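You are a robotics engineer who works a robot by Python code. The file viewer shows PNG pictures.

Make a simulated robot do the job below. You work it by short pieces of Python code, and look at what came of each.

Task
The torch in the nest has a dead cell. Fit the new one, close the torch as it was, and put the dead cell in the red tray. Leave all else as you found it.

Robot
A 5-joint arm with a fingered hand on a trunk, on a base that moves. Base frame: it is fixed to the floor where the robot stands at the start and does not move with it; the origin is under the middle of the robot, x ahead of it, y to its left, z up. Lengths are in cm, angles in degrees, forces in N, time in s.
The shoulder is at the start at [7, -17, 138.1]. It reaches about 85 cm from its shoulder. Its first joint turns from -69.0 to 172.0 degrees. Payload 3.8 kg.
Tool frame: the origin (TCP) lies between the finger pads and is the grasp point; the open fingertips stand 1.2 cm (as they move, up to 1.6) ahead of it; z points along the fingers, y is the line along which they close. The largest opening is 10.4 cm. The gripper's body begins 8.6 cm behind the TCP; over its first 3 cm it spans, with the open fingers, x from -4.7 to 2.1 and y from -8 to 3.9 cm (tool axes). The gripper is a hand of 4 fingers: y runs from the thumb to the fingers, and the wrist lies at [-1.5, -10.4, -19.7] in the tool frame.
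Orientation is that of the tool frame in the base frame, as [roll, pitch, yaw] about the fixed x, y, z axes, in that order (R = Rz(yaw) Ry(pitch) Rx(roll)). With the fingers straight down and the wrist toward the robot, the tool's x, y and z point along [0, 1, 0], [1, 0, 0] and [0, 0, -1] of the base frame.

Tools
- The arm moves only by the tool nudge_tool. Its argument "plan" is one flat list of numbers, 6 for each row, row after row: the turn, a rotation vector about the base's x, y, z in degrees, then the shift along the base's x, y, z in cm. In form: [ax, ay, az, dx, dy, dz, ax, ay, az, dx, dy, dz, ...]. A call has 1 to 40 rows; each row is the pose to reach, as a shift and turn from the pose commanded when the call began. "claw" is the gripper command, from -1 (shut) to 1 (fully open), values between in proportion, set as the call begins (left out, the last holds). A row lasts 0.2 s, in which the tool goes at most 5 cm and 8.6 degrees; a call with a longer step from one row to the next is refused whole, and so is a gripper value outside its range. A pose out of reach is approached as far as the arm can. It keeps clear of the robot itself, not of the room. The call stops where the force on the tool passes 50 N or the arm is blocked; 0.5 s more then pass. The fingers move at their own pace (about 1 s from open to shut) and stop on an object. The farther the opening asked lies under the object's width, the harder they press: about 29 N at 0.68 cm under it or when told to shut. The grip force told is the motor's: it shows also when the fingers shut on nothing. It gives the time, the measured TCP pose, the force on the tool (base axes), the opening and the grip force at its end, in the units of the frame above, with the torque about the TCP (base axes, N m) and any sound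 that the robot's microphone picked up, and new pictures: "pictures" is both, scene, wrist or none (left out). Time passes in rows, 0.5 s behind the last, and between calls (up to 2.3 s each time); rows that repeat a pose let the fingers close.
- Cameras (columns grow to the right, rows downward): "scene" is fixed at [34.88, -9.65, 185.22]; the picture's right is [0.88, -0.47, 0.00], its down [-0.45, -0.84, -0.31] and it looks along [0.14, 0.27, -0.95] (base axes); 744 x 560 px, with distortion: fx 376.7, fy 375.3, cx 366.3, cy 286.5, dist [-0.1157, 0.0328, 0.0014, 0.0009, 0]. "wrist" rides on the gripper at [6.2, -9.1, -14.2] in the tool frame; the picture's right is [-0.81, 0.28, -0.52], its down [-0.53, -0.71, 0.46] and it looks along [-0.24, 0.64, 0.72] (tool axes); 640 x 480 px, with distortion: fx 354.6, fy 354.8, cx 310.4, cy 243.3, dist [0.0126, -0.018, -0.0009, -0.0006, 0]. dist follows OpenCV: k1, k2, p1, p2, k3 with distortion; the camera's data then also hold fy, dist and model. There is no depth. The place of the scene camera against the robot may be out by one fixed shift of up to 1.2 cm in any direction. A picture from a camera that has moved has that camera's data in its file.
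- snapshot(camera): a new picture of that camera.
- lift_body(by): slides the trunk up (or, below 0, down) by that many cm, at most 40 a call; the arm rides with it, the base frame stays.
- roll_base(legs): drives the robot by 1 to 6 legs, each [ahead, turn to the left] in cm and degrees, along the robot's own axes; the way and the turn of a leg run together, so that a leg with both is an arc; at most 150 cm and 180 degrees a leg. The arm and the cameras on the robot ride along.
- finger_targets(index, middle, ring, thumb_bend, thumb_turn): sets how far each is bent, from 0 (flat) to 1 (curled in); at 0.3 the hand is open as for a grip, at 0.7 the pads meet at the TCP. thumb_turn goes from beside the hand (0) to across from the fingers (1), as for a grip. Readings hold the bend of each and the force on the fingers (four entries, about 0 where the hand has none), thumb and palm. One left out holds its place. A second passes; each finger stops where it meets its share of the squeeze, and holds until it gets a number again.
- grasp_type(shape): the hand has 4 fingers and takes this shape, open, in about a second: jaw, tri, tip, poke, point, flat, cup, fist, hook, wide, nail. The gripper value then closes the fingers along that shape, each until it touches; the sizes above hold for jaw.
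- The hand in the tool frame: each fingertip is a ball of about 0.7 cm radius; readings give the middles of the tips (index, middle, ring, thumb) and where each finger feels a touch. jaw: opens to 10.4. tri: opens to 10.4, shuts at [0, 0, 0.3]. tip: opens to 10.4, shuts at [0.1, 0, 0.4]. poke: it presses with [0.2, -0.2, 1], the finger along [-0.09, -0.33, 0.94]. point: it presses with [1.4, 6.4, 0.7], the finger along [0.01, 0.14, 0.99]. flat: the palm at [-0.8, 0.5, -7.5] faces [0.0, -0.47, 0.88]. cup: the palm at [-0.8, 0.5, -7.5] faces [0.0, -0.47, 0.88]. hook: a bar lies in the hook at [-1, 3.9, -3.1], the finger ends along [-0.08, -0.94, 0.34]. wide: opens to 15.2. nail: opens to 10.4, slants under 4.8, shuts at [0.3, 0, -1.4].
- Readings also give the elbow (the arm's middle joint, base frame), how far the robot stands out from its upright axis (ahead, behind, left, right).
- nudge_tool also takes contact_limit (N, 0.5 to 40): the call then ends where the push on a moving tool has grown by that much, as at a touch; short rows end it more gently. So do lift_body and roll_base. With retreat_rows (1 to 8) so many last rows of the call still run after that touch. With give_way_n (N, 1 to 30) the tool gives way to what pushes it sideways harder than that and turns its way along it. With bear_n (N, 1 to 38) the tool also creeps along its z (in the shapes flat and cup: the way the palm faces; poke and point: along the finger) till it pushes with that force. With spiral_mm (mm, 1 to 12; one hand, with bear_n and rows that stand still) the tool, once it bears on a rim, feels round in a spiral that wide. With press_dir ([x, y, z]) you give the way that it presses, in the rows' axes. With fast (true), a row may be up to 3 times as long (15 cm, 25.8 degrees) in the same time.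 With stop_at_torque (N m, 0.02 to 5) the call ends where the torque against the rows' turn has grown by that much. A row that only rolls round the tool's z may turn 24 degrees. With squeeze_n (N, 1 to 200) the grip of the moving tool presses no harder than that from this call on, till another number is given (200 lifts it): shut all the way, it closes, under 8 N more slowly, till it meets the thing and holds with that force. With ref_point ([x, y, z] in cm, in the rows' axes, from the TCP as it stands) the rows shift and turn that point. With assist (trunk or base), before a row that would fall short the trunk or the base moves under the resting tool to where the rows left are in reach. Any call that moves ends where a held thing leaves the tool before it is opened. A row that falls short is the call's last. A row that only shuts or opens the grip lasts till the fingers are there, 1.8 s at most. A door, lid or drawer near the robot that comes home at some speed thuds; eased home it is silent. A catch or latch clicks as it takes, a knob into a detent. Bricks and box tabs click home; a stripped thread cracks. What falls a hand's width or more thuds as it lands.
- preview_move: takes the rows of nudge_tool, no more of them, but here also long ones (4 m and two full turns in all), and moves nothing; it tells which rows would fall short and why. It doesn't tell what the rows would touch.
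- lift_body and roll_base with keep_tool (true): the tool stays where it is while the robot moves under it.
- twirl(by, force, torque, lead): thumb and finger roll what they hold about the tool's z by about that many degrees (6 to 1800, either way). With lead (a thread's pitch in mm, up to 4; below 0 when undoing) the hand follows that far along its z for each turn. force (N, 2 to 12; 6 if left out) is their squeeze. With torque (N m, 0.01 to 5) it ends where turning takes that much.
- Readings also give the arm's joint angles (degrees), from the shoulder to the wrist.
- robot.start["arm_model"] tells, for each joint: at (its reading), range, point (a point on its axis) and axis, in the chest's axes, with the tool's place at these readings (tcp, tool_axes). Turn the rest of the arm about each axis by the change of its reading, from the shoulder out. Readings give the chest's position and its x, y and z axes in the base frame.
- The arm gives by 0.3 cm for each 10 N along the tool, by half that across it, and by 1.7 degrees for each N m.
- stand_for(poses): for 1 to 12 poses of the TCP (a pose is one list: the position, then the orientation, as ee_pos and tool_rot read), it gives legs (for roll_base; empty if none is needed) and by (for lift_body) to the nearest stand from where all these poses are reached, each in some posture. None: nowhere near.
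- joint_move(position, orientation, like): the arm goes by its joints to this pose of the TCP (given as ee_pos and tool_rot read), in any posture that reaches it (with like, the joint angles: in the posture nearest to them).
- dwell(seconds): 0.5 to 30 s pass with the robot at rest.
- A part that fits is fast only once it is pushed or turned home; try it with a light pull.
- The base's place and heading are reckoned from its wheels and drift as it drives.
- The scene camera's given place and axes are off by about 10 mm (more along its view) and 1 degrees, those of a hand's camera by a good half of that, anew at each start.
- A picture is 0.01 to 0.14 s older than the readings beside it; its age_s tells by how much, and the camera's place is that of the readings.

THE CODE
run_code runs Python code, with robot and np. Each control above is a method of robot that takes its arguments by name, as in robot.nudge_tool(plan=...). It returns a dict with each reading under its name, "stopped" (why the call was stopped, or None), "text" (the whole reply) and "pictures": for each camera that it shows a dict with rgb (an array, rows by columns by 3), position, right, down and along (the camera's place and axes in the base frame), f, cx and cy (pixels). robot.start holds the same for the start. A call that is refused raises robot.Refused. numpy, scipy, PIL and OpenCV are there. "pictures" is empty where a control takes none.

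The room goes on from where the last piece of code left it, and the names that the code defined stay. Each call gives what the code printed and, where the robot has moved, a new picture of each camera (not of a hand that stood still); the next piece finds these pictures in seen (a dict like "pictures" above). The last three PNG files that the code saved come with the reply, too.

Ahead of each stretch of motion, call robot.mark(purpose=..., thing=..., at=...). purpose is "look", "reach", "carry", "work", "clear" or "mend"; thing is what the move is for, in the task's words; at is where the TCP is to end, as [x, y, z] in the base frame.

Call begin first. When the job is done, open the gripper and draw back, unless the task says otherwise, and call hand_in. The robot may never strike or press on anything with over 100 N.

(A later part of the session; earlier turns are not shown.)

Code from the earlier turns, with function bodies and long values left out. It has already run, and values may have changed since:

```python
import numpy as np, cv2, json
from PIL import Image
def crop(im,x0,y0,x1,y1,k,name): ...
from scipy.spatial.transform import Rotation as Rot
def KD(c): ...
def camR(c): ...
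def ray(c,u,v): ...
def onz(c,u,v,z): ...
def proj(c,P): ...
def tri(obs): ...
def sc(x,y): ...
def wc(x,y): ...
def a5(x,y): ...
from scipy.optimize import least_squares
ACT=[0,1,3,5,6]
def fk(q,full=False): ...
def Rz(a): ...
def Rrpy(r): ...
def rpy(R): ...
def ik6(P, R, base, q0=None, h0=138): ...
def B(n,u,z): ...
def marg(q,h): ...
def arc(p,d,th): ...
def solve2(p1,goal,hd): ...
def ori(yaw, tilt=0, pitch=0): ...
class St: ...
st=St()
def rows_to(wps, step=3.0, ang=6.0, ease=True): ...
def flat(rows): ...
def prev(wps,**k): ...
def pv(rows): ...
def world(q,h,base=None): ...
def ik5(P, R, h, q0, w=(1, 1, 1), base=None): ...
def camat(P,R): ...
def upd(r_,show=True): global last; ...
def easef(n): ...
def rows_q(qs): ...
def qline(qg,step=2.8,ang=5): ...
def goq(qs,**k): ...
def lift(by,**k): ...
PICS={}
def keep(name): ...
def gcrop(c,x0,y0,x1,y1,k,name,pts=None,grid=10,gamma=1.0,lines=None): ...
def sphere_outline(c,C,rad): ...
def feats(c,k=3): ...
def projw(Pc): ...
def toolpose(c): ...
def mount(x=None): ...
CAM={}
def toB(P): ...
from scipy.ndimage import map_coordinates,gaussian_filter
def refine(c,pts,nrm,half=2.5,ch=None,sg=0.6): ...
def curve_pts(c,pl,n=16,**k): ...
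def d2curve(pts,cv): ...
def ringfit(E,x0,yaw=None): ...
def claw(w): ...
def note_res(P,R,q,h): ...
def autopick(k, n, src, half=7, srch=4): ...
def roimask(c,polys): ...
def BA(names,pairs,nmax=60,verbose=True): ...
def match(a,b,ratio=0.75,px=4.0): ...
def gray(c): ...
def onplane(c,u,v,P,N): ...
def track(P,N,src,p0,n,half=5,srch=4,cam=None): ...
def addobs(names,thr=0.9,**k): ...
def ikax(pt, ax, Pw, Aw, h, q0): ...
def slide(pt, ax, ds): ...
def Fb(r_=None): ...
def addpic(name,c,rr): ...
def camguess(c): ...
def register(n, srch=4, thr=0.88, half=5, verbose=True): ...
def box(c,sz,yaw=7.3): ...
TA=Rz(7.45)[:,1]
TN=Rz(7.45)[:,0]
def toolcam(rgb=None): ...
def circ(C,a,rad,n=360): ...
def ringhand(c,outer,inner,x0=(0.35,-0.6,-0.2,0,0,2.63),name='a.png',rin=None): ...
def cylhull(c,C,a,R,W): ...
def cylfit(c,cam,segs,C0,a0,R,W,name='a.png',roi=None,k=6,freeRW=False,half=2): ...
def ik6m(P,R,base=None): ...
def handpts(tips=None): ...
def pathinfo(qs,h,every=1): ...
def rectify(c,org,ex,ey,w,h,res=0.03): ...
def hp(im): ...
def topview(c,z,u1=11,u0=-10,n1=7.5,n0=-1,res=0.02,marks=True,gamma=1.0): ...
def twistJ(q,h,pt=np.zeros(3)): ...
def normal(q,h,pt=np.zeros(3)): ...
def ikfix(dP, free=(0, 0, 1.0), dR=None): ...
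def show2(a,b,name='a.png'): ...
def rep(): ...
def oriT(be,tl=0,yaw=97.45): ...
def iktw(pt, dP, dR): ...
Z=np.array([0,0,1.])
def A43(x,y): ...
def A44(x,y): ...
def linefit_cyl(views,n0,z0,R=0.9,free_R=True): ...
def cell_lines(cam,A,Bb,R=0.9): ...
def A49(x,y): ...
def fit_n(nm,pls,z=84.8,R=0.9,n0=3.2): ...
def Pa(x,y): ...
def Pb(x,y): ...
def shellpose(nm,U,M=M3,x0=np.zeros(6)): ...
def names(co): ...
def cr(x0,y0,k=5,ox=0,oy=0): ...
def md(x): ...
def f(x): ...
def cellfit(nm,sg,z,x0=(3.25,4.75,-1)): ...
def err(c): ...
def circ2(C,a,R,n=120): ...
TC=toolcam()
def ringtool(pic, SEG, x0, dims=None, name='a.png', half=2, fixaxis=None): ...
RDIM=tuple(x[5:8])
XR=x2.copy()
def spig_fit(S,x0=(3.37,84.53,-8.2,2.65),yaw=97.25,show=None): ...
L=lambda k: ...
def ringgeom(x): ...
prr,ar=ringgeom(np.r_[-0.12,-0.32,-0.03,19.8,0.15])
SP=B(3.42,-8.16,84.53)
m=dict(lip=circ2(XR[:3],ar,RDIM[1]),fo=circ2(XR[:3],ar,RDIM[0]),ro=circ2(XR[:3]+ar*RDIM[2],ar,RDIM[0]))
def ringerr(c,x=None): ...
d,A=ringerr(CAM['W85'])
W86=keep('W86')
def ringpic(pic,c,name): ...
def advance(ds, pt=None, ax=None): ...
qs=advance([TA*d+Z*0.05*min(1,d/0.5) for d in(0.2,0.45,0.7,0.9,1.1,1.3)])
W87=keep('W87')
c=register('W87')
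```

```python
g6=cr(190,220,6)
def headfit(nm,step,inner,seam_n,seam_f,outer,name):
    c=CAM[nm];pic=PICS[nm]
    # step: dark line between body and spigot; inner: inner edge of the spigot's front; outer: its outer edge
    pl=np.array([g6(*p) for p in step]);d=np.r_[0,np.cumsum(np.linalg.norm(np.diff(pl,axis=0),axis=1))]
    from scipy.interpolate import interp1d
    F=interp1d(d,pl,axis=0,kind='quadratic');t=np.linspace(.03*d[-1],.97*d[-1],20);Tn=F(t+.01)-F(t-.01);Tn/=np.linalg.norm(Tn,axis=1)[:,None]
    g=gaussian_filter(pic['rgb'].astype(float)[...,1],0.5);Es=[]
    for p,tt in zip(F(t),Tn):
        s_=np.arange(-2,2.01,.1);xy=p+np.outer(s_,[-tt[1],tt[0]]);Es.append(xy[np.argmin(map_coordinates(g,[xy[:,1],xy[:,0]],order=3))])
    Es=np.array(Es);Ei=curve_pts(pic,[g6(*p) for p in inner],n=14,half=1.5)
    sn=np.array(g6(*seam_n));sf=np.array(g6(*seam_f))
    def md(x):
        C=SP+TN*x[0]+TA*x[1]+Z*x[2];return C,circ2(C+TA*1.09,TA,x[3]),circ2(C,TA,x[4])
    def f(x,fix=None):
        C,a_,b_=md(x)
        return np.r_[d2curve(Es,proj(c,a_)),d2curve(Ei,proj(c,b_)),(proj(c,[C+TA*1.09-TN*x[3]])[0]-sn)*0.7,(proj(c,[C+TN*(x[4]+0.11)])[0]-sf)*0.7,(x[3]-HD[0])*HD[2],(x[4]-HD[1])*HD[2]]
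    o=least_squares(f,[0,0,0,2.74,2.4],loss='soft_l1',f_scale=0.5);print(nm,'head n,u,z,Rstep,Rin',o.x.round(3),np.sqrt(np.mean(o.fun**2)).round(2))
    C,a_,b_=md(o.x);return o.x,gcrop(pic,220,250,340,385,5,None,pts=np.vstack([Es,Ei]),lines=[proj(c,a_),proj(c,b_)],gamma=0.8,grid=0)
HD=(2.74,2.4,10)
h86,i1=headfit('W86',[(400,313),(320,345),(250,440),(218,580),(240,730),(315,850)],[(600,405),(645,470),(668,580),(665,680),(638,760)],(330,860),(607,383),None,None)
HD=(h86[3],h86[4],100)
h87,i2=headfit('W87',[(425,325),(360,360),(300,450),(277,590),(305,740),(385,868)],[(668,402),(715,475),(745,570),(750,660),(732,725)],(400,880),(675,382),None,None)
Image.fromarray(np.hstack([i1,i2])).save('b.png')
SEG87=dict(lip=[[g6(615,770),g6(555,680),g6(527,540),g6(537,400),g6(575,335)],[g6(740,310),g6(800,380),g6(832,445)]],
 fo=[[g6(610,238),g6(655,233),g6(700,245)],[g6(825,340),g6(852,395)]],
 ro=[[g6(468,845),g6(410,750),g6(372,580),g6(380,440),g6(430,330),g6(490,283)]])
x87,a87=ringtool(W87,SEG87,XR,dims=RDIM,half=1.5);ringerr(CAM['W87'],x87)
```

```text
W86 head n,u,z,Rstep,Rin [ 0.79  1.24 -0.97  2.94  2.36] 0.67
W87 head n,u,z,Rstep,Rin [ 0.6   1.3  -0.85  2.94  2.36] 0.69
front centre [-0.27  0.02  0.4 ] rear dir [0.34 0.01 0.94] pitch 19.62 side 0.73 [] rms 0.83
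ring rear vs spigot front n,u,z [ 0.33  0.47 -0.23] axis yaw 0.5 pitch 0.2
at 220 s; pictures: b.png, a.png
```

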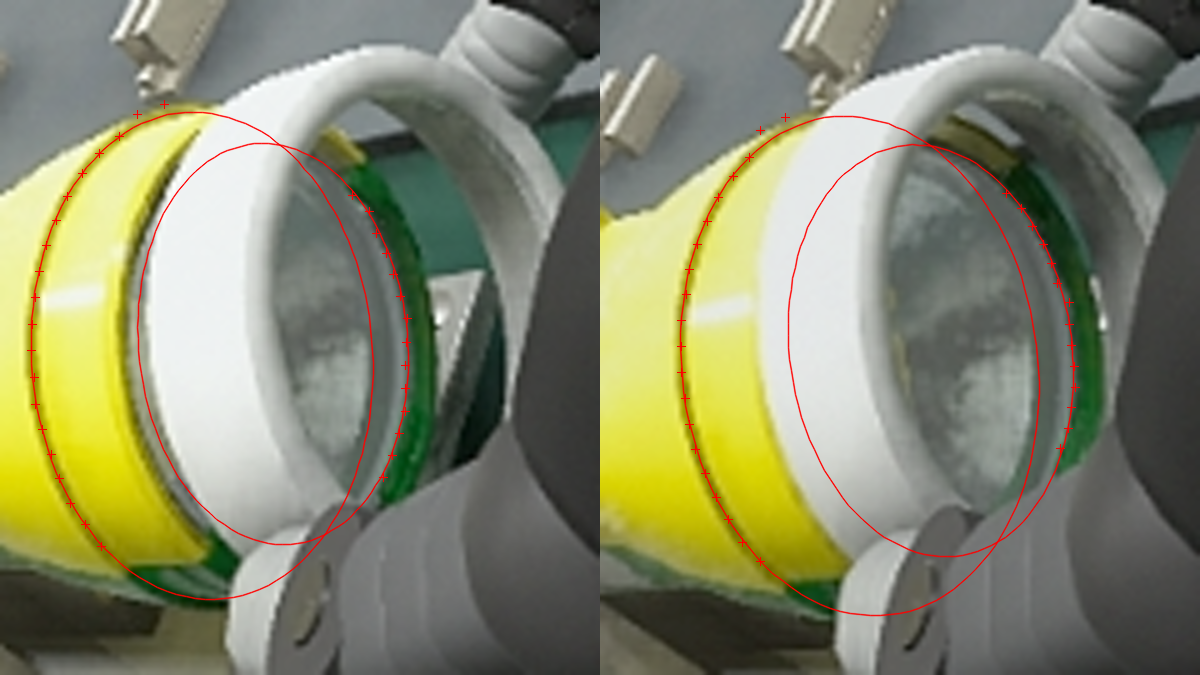

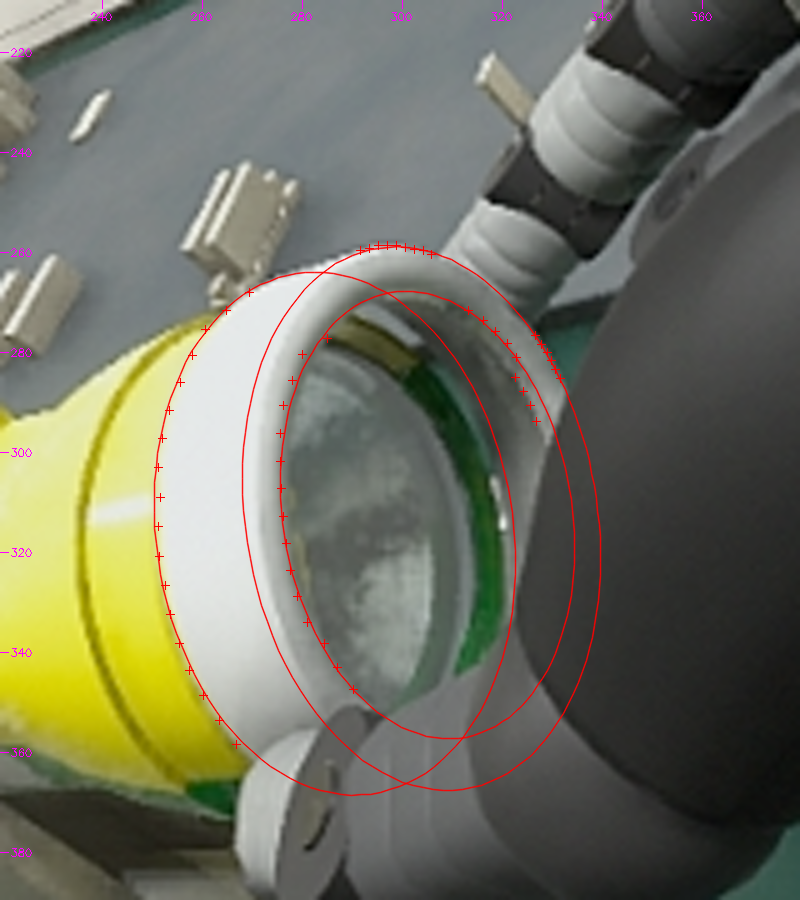

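```python
def headfit2(nm,step,outer,seam_n,seam_f,free):
    c=CAM[nm];pic=PICS[nm]
    pl=np.array([g6(*p) for p in step]);d=np.r_[0,np.cumsum(np.linalg.norm(np.diff(pl,axis=0),axis=1))]
    from scipy.interpolate import interp1d
    F=interp1d(d,pl,axis=0,kind='quadratic');t=np.linspace(.12*d[-1],.97*d[-1],20);Tn=F(t+.01)-F(t-.01);Tn/=np.linalg.norm(Tn,axis=1)[:,None]
    g=gaussian_filter(pic['rgb'].astype(float)[...,1],0.5);Es=[]
    for p,tt in zip(F(t),Tn):
        s_=np.arange(-1.5,1.51,.1);xy=p+np.outer(s_,[-tt[1],tt[0]]);Es.append(xy[np.argmin(map_coordinates(g,[xy[:,1],xy[:,0]],order=3))])
    Es=np.array(Es);sn=np.array(g6(*seam_n));sf=np.array(g6(*seam_f))
    def f(x):
        C=SP+TN*x[0]+TA*x[1]
        return np.r_[d2curve(Es,proj(c,circ2(C+TA*1.09,TA,2.74))),(proj(c,[C+TA*1.09-TN*2.74])[0]-sn),(proj(c,[C+TN*2.5])[0]-sf)]
    o=least_squares(f,[0,0],loss='soft_l1',f_scale=0.5);print(nm,o.x.round(3),np.sqrt(np.mean(o.fun**2)).round(2),o.fun[-4:].round(1));return o.x
u86=headfit2('W86',[(400,313),(320,345),(250,440),(218,580),(240,730),(315,850)],None,(330,860),(607,383),None)
u87=headfit2('W87',[(425,325),(360,360),(300,450),(277,590),(305,740),(385,868)],None,(400,880),(675,382),None)
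print('head moved',u87-u86)
def ringfit2(pic,SEG):
    E={k:np.vstack([curve_pts(pic,s_,n=max(5,3*len(s_)),half=1.5) for s_ in v]) for k,v in SEG.items() if k!='lip'}
    def md(x):
        a=np.array([np.sin(np.radians(x[3])),np.sin(np.radians(x[4])),np.cos(np.radians(x[3]))]);a/=np.linalg.norm(a)
        return dict(fo=circ2(x[:3],a,RDIM[0]),ro=circ2(x[:3]+a*RDIM[2],a,RDIM[0]))
    f=lambda x:np.concatenate([d2curve(E[k],proj(TC,md(x)[k]))/0.3 for k in E]+[(x-XR)/[.04,.06,.08,2,2]])
    o=least_squares(f,XR,loss='soft_l1');print((o.x-XR).round(2),np.sqrt(np.mean(o.fun**2)).round(2));return o.x
x87=ringfit2(W87,SEG87);ringerr(CAM['W87'],x87);ringerr(CAM['W87'],XR)
```

```text
W86 [-0.02 -0.04] 0.47 [ 0.4  0.9  1.2 -1.6]
W87 [-0.14  0.12] 0.37 [ 0.8  0.7  0.7 -1.2]
head moved [-0.12  0.17]
[-0.04  0.   -0.12  0.64 -1.93] 0.88
ring rear vs spigot front n,u,z [-0.05  0.03  0.04] axis yaw -1.9 pitch 0.8
ring rear vs spigot front n,u,z [-0.    0.15  0.03] axis yaw 0.0 pitch 0.2
at 220 s; pictures: none, as the robot has not moved
```

```python
robot.mark(purpose="mend",thing="ring, centred on the head",at=[float(x) for x in (st.P-TA*0.25-TN*0.13).round(1)])
qs=advance([-TA*0.2,-TA*0.3-TN*0.07-Z*0.02,-TA*0.3-TN*0.13-Z*0.04])
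goq(qs);rep()
W88=keep('W88');c=register('W88');ringerr(c)
SP1=SP-TN*0.12+TA*0.17
def ringpic(pic,c,name):
    gcrop(pic,190,220,370,400,6,name,lines=[proj(TC,m['ro']),proj(c,circ2(SP1+TA*1.09,TA,2.82))],gamma=0.8,grid=20)
ringpic(W88,c,'a.png');gcrop(W88,190,220,370,400,6,'b.png',gamma=0.8,grid=20)
```

```text
pitch change -0.74
t 220.8 pos [63.04, 28.14, 84.57] rot [179.7, -69.9, 97.9] F [-0.4, 0.3, 0.5] T [-0.02, -0.01, 0.04] w 4.98 gf 11.9 h 114.87 q [-30.5  71.9  38.4  85.3 135.8] stop None
    touch: [[-0.05, 2.63, 0.37], -, -, [0.02, -3.17, 0.24]] | joints allow a turn about the tool's z of: [0.0, 0.0]
   tips [[0.02, 2.93, 0.37], [-0.88, -0.22, -5.75], [-2.55, -0.35, -6.62], [-0.04, -3.62, 0.24]] [11.6, 0.0, 0.1, 0.0, 11.6, 0.0] F n,u,z [-0.4  0.3  0.5] T n,u,z [-0.02 -0.01  0.04]
W88 70 med 0.20 d [-0.01 -0.04 -0.06 -0.11  0.03 -0.14] TCP [ 3.66 -9.44 84.52] [179.95 -69.79  97.53]
ring rear vs spigot front n,u,z [-0.09 -0.05 -0.12] axis yaw 0.1 pitch -0.4
at 221 s; pictures: scene, wrist, a.png, b.png
```

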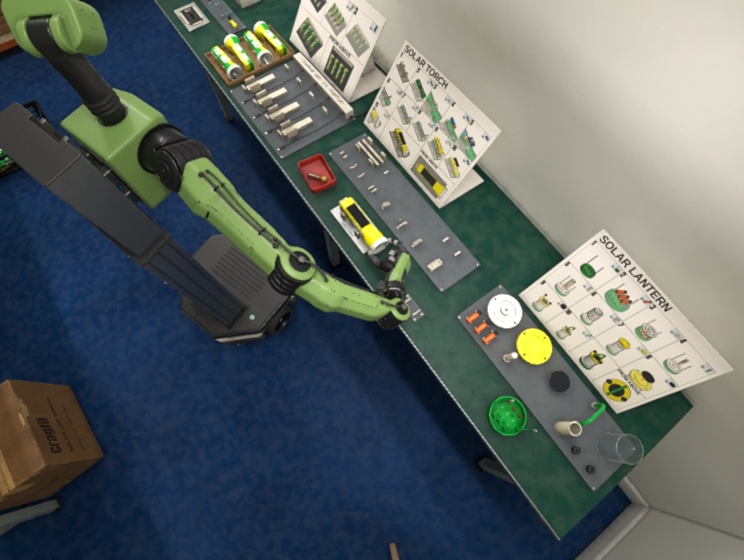

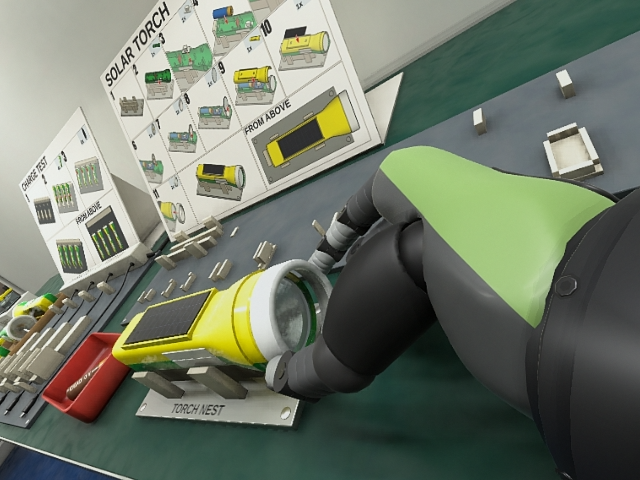

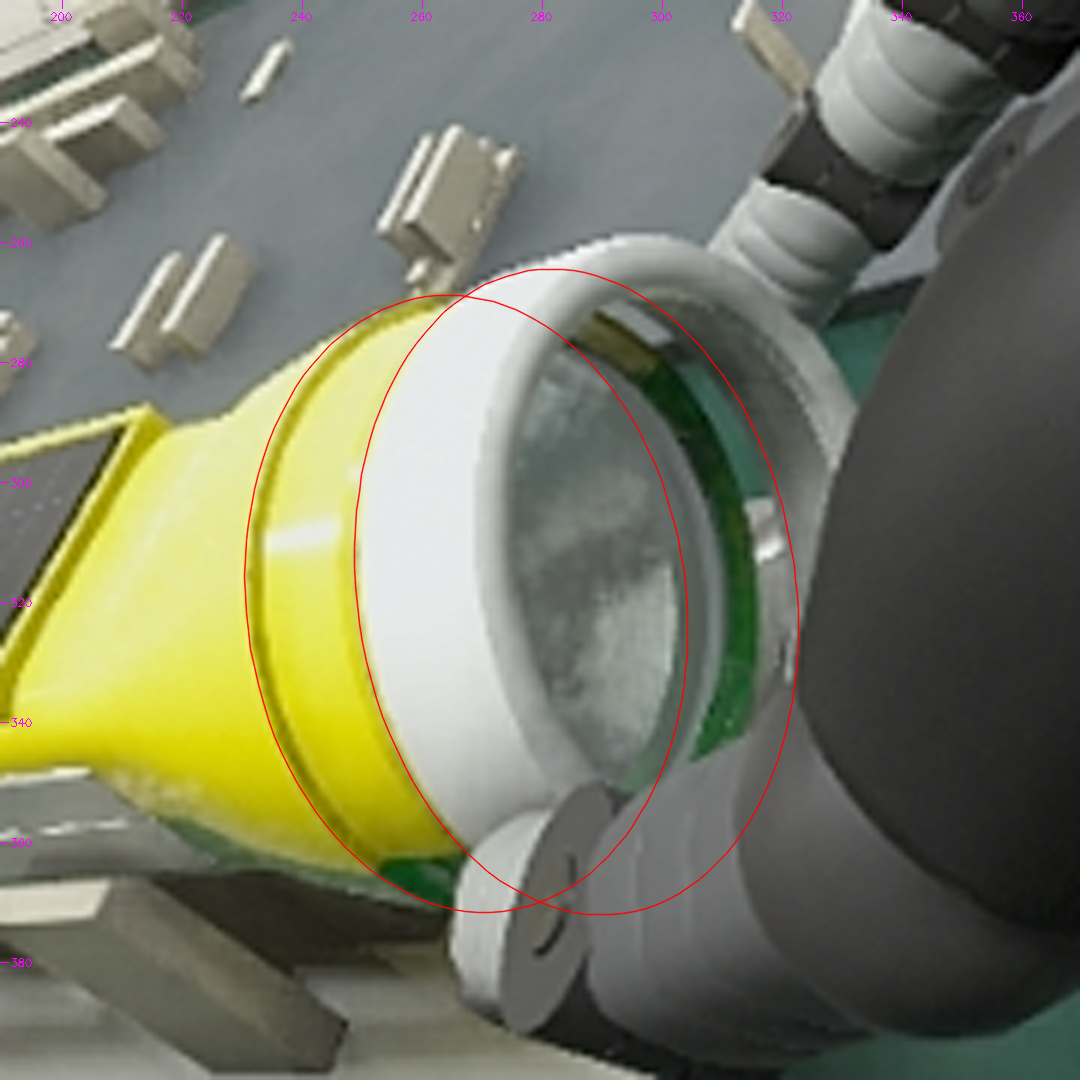

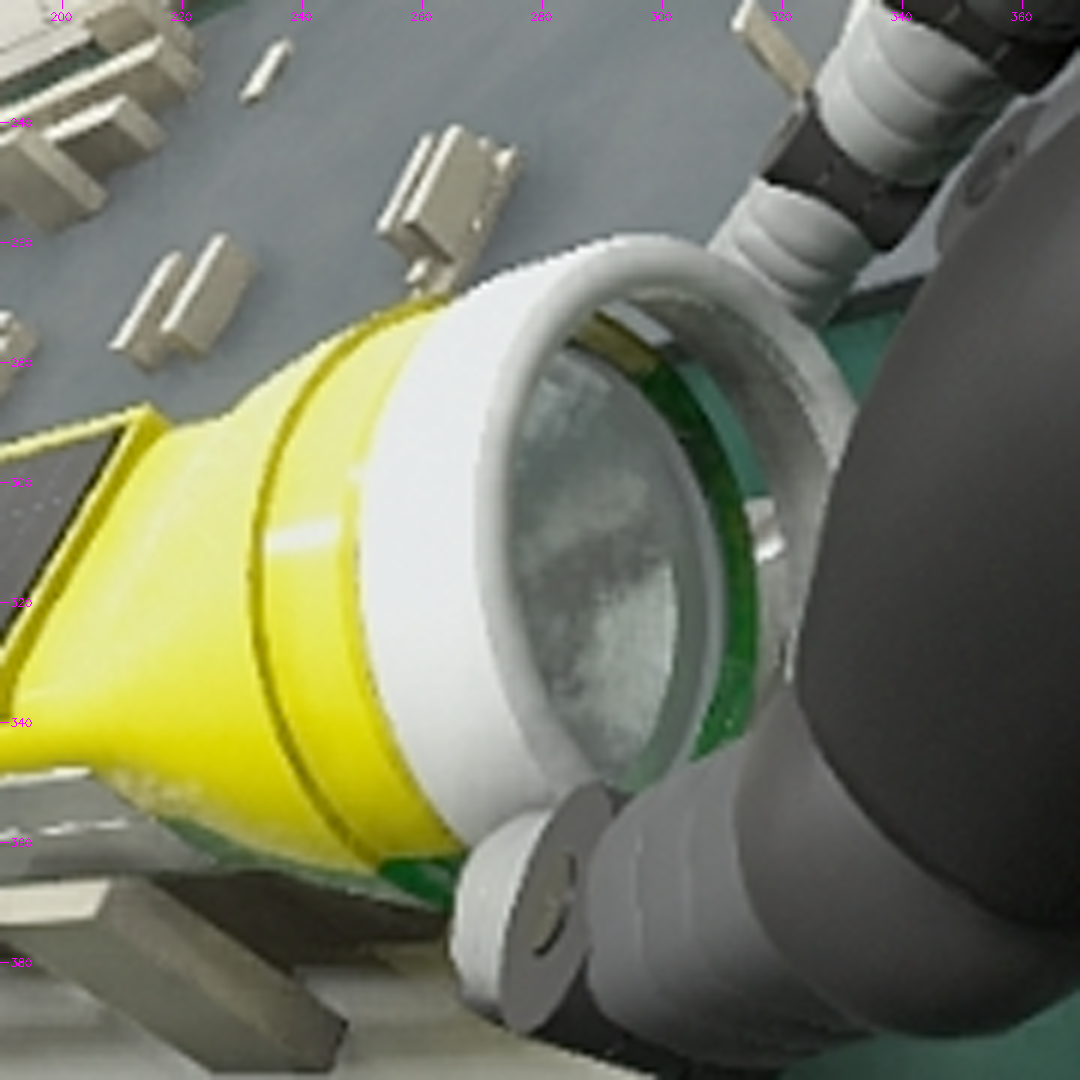

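```python
robot.mark(purpose="work",thing="ring, pushed home on the head",at=[float(x) for x in (st.P+TA*1.3).round(1)])
qs=advance([TA*d+(Z*0.04-TN*0.05)*min(1,d/0.15) for d in(0.1,0.2,0.35,0.5,0.65,0.8)])
goq(qs,contact_limit=5);rep()
W89=keep('W89');c=register('W89');ringerr(c)
ringpic(W89,c,'a.png')
```

```text
pitch change 2.88
t 222.4 pos [62.78, 28.87, 84.48] rot [179.3, -72.6, 98.2] F [0.1, -2.5, 0.4] T [0.04, 0.03, 0.04] w 4.98 gf 12.2 h 114.87 q [-29.2  70.6  38.8  86.  137.1] stop None
    touch: [[-0.03, 2.58, 0.38], -, -, [0.04, -3.15, 0.33]] | joints allow a turn about the tool's z of: [0.0, 0.0]
   tips [[0.02, 2.93, 0.37], [-0.88, -0.22, -5.75], [-2.55, -0.35, -6.62], [-0.04, -3.62, 0.24]] [11.5, 0.0, 0.1, 0.0, 11.5, 0.1] F n,u,z [-0.2 -2.5  0.4] T n,u,z [0.04 0.02 0.04]
W89 76 med 0.21 d [ 0.06 -0.05 -0.06 -0.16  0.04 -0.1 ] TCP [ 3.62 -8.7  84.55] [179.62 -72.54  97.77]
ring rear vs spigot front n,u,z [-0.12  0.69 -0.04] axis yaw 0.2 pitch 2.3
at 222 s; pictures: scene, wrist, a.png
```

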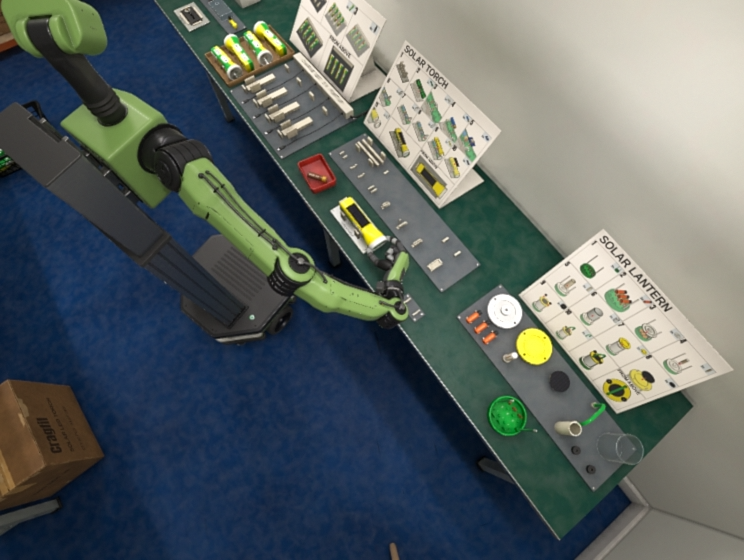

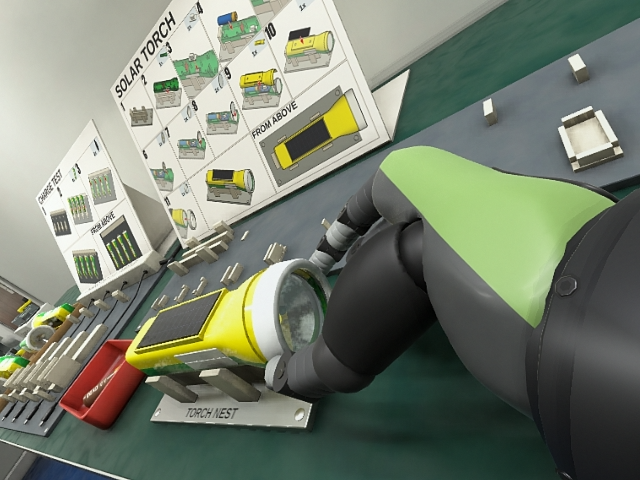

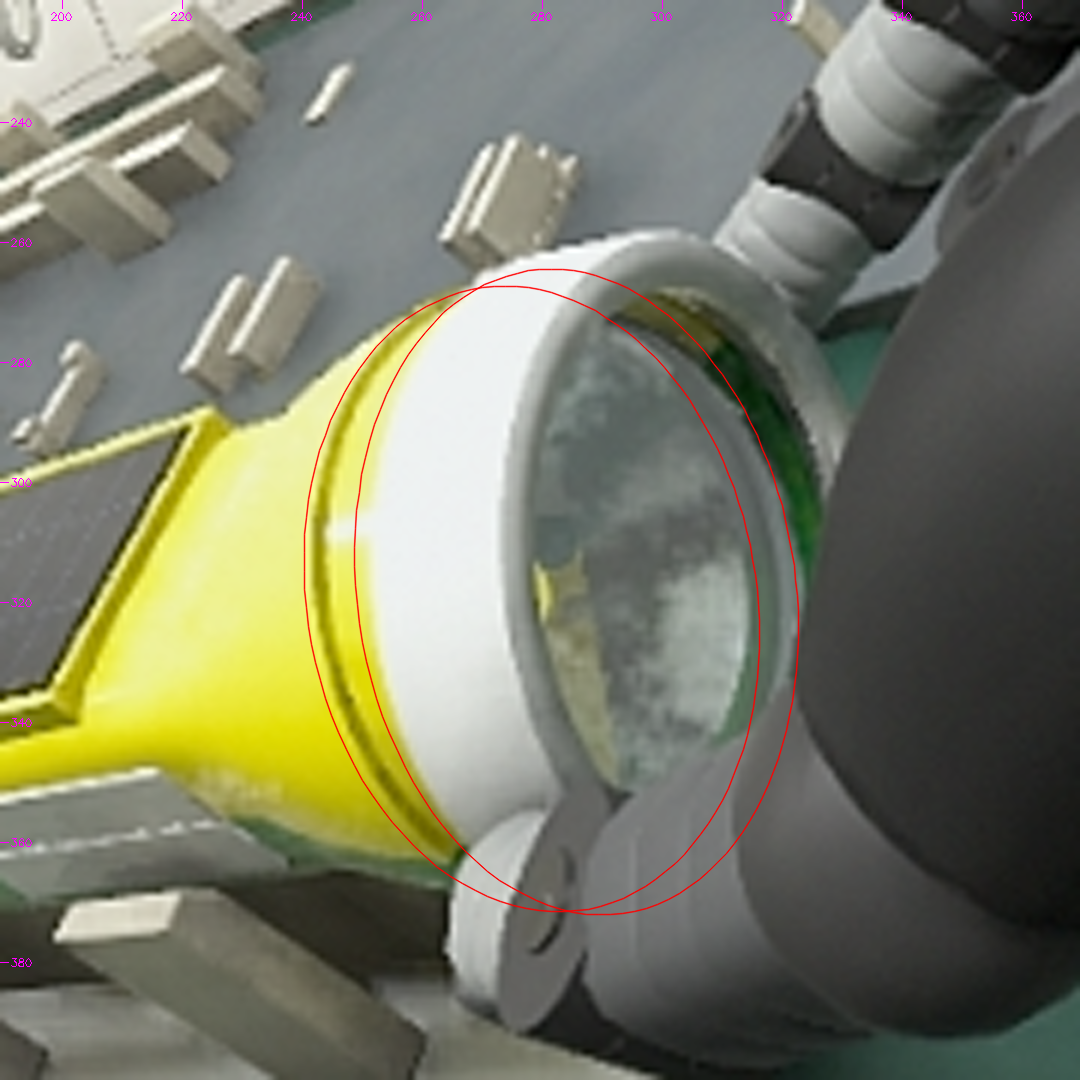

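```python
qs=advance([TA*d+Z*0.05*d/0.75 for d in(0.15,0.3,0.45,0.6,0.75)])
goq(qs);rep()
W90=keep('W90');c=register('W90');ringerr(c)
ringpic(W90,c,'a.png')
```

```text
pitch change 2.72
t 223.6 pos [62.61, 29.26, 84.64] rot [178.6, -75.2, 98.8] F [2.8, -7.1, 3.7] T [-0.02, 0.0, 0.0] w 4.97 gf 11.7 h 114.78 q [-28.1  69.5  38.7  87.  138.3] stop None
    touch: [[0.03, 2.65, 0.4], -, -, [-0.04, -3.14, 0.29]] | joints allow a turn about the tool's z of: [0.0, 0.0] | heard: snap
   tips [[0.02, 2.93, 0.37], [-0.88, -0.22, -5.75], [-2.55, -0.35, -6.62], [-0.04, -3.62, 0.24]] [12.6, 0.1, 0.0, 0.1, 11.1, 0.0] F n,u,z [ 1.9 -7.4  3.7] T n,u,z [-0.02  0.    0.  ]
W90 75 med 0.20 d [ 0.05 -0.01 -0.05 -0.16  0.09 -0.11] TCP [ 3.52 -8.27 84.59] [179.33 -75.05  97.97]
ring rear vs spigot front n,u,z [-0.22  1.13  0.06] axis yaw 0.3 pitch 4.8
at 224 s; pictures: scene, wrist, a.png
```

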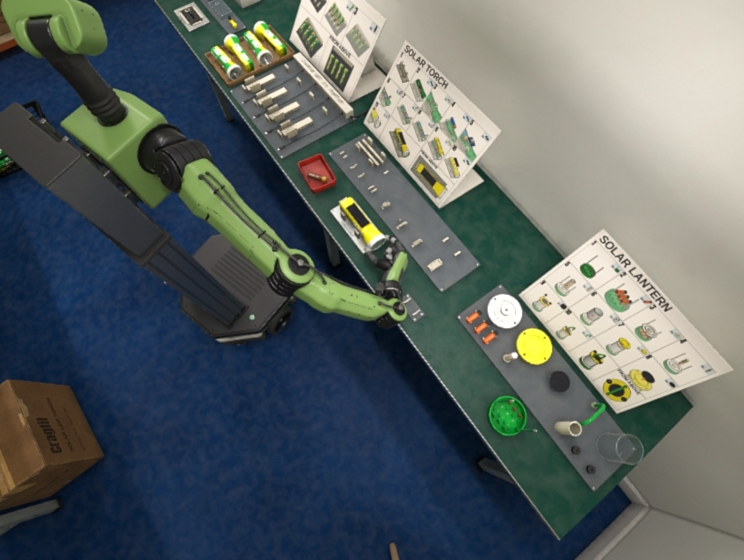

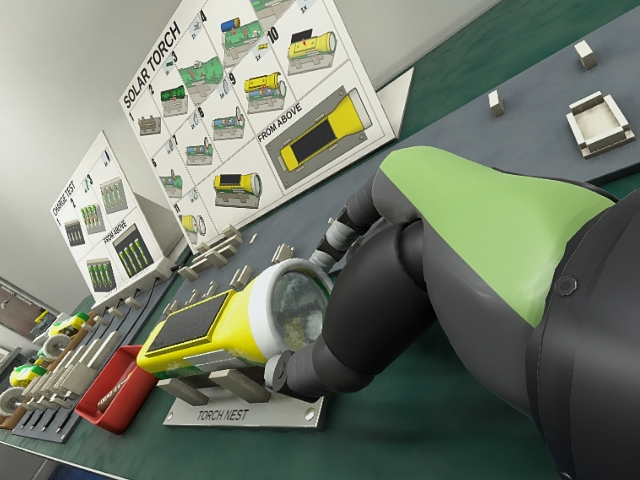

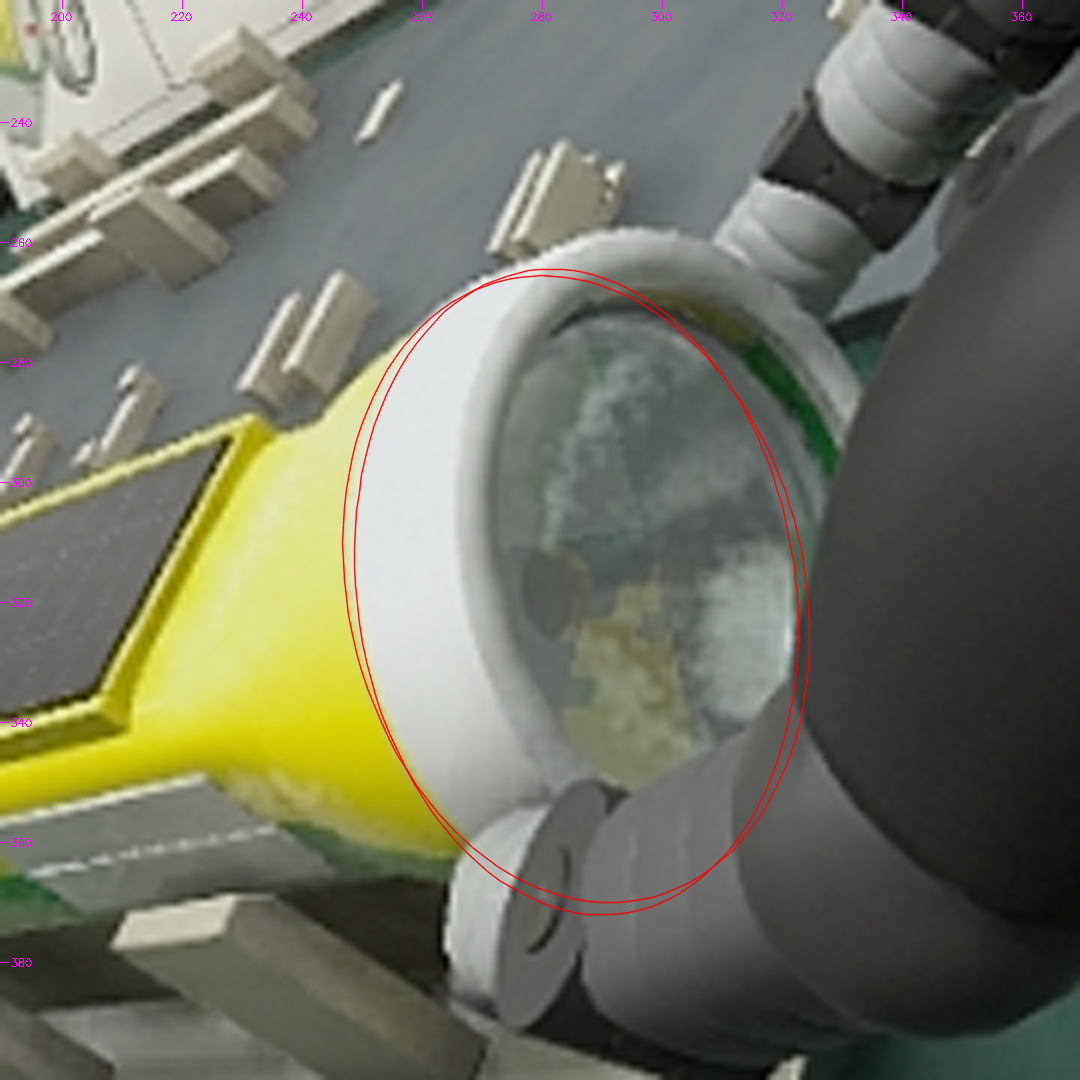

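```python
robot.mark(purpose="clear",thing="closed torch",at=[float(x) for x in (st.P-TA*0.8+[0,0,14]).round(1)])
qs=advance([-TA*d for d in(0.1,0.22,0.3,0.4,0.55,0.8)])
goq(qs,claw=1);rep()
W91=keep('W91');register('W91')
lift(14);rep()
W92=keep('W92');register('W92')
Image.fromarray(cv2.resize(W91['rgb'][180:450,80:400],None,fx=4,fy=4,interpolation=cv2.INTER_CUBIC)).save('a.png')
Image.fromarray(cv2.resize(W92['rgb'],None,fx=2,fy=2,interpolation=cv2.INTER_CUBIC)).save('b.png')
```

```text
pitch change -2.76
t 225.1 pos [62.74, 28.79, 84.59] rot [-180.0, -72.7, 97.4] F [0.7, 0.2, -0.1] T [-0.01, 0.0, 0.0] w 9.2 gf 0.0 h 114.87 q [-29.4  70.7  38.8  86.  137.2] stop None
    joints allow a turn about the tool's z of: [0.0, 0.0]
   tips [[-0.01, 5.82, 0.2], [-0.86, -0.43, -4.74], [-2.5, -0.78, -5.67], [0.02, -5.93, 0.17]] [0.0, 0.0, 0.0, 0.0, 0.1, 0.1] F n,u,z [ 0.7  0.1 -0.1] T n,u,z [-0.01  0.    0.  ]
W91 76 med 0.23 d [-0.04  0.03 -0.07 -0.1   0.01 -0.03] TCP [ 3.59 -8.71 84.52] [-179.73  -72.56   97.19]
t 228.7 pos [62.85, 29.02, 98.52] rot [179.7, -72.8, 97.9] F [-0.4, 0.0, -0.2] T [0.03, 0.0, 0.01] w 9.2 gf 0.1 h 128.74 q [-29.3  70.8  38.8  86.2 137.3] stop None
   tips [[-0.01, 5.82, 0.2], [-0.93, -0.41, -4.76], [-2.5, -0.78, -5.67], [0.02, -5.93, 0.17]] [0.0, 0.0, 0.1, 0.0, 0.1, 0.0] F n,u,z [-0.4  0.1 -0.2] T n,u,z [ 0.03 -0.    0.01]
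W92 34 med 0.12 d [-0.   -0.08 -0.1  -0.1  -0.   -0.07] TCP [ 3.62 -8.66 98.52] [179.99 -72.67  97.58]
at 230 s; pictures: scene, wrist, a.png, b.png
```

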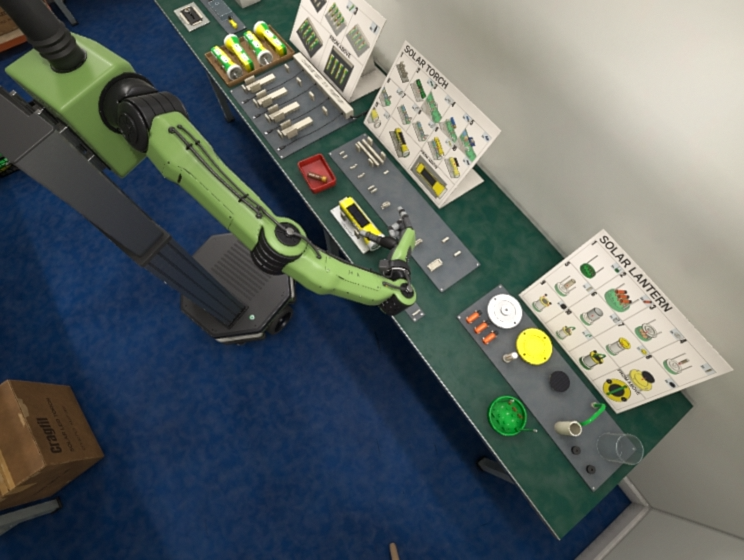

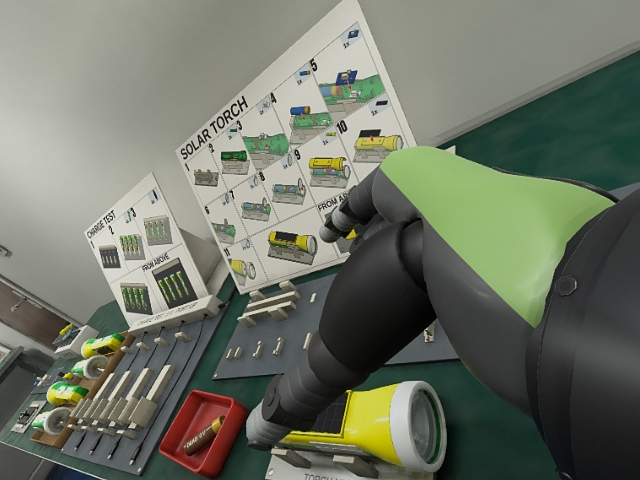

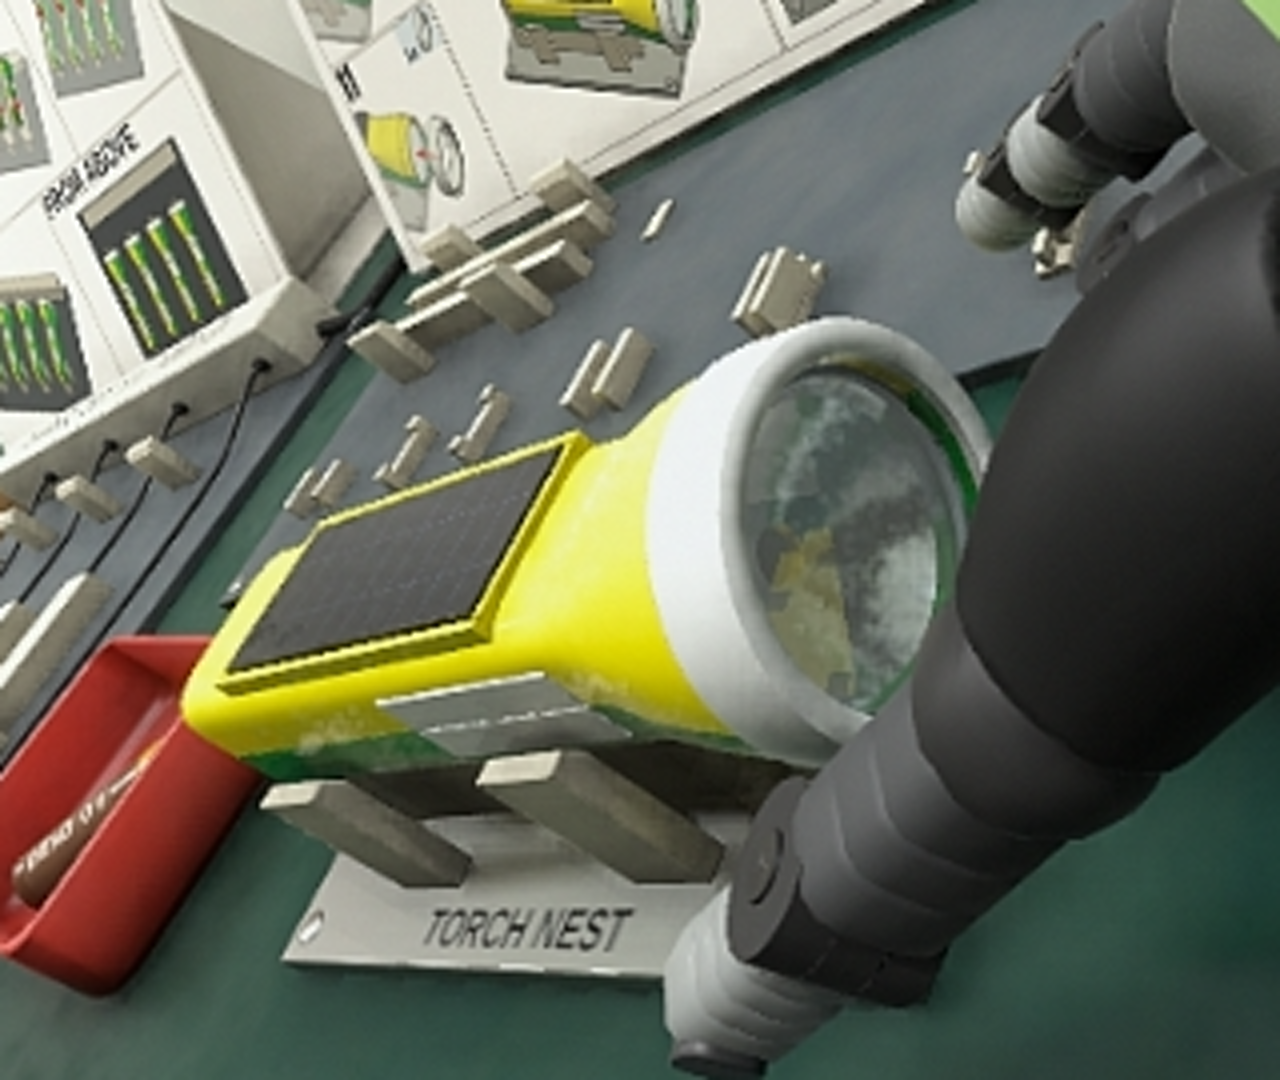

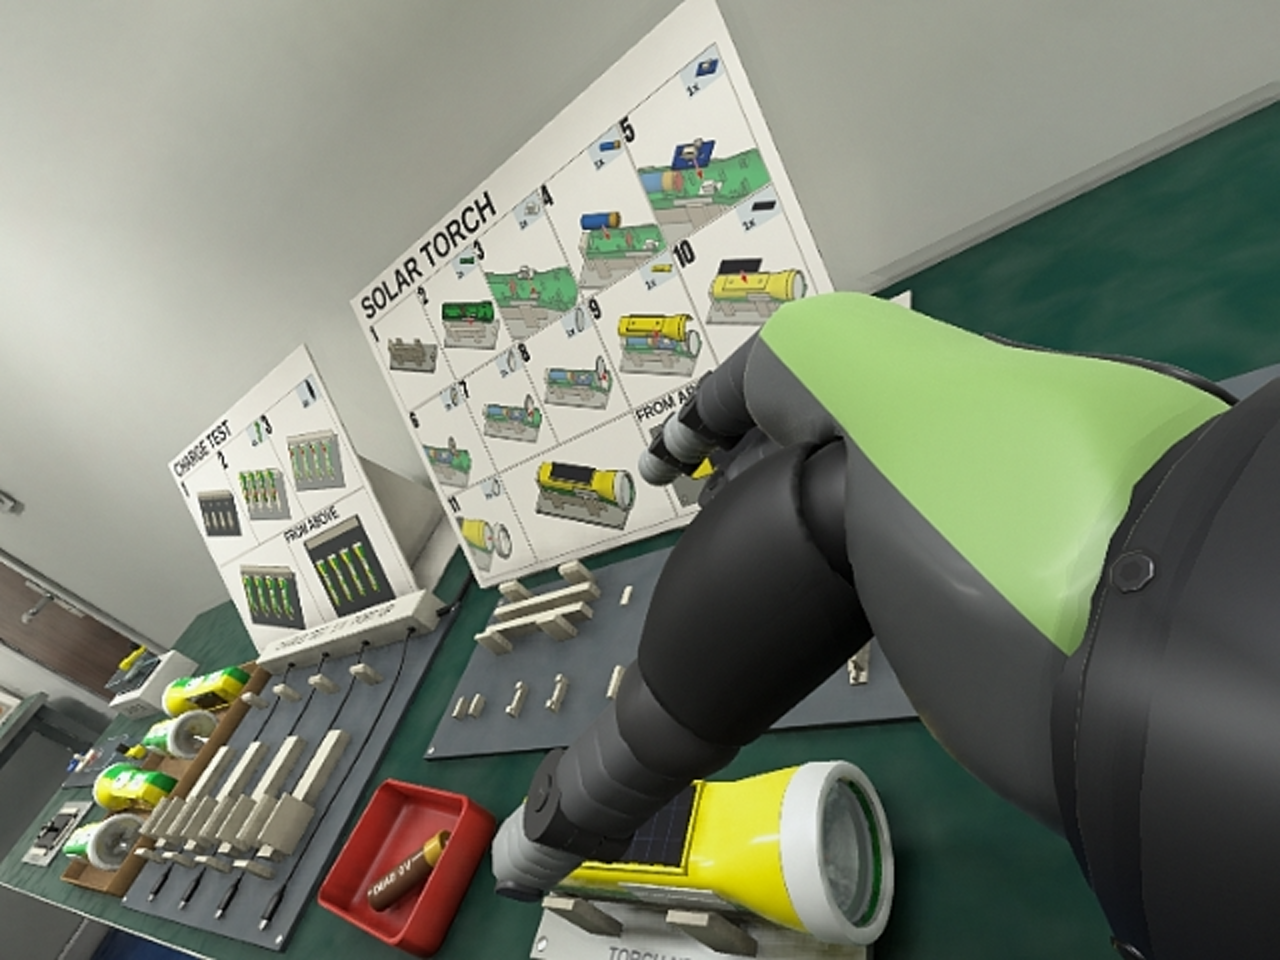

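```python
def ringlines(c,C): return [proj(c,circ2(C+TA*0.66,TA,2.85)),proj(c,circ2(C-TA*0.66,TA,2.85)),proj(c,circ2(C-TA*0.66,TA,2.36))]
C_=B(3.26,-7.62,84.52)
p=proj(CAM['W3'],[C_])[0].astype(int)
Image.fromarray(np.hstack([gcrop(W91,225,245,345,385,4,None,grid=0,lines=ringlines(CAM['W91'],C_)),gcrop(W92,365,340,485,480,4,None,grid=0,lines=ringlines(CAM['W92'],C_)),gcrop(PICS['W4'],*(lambda p:(p[0]-50,min(p[1]-70,340),p[0]+50,min(p[1]-70,340)+140))(proj(CAM['W4'],[C_])[0].astype(int)),4,None,grid=0,lines=ringlines(CAM['W4'],C_))])).save('a.png')
Image.fromarray(np.vstack([topview(CAM[k],86.35,u1=10,u0=-10,n1=7.5,n0=-1,res=0.02,gamma=0.8) for k in('W3','W91')])).save('b.png')
s0=robot.start['pictures']['scene']['rgb'];s1=seen['scene']['rgb']
Image.fromarray(cv2.resize(np.hstack([s0[0:480,160:700],s1[0:480,160:700]]),None,fx=1.4,fy=1.4,interpolation=cv2.INTER_CUBIC)).save('c.png')
```

```text
at 230 s; pictures: a.png, b.png, c.png
```

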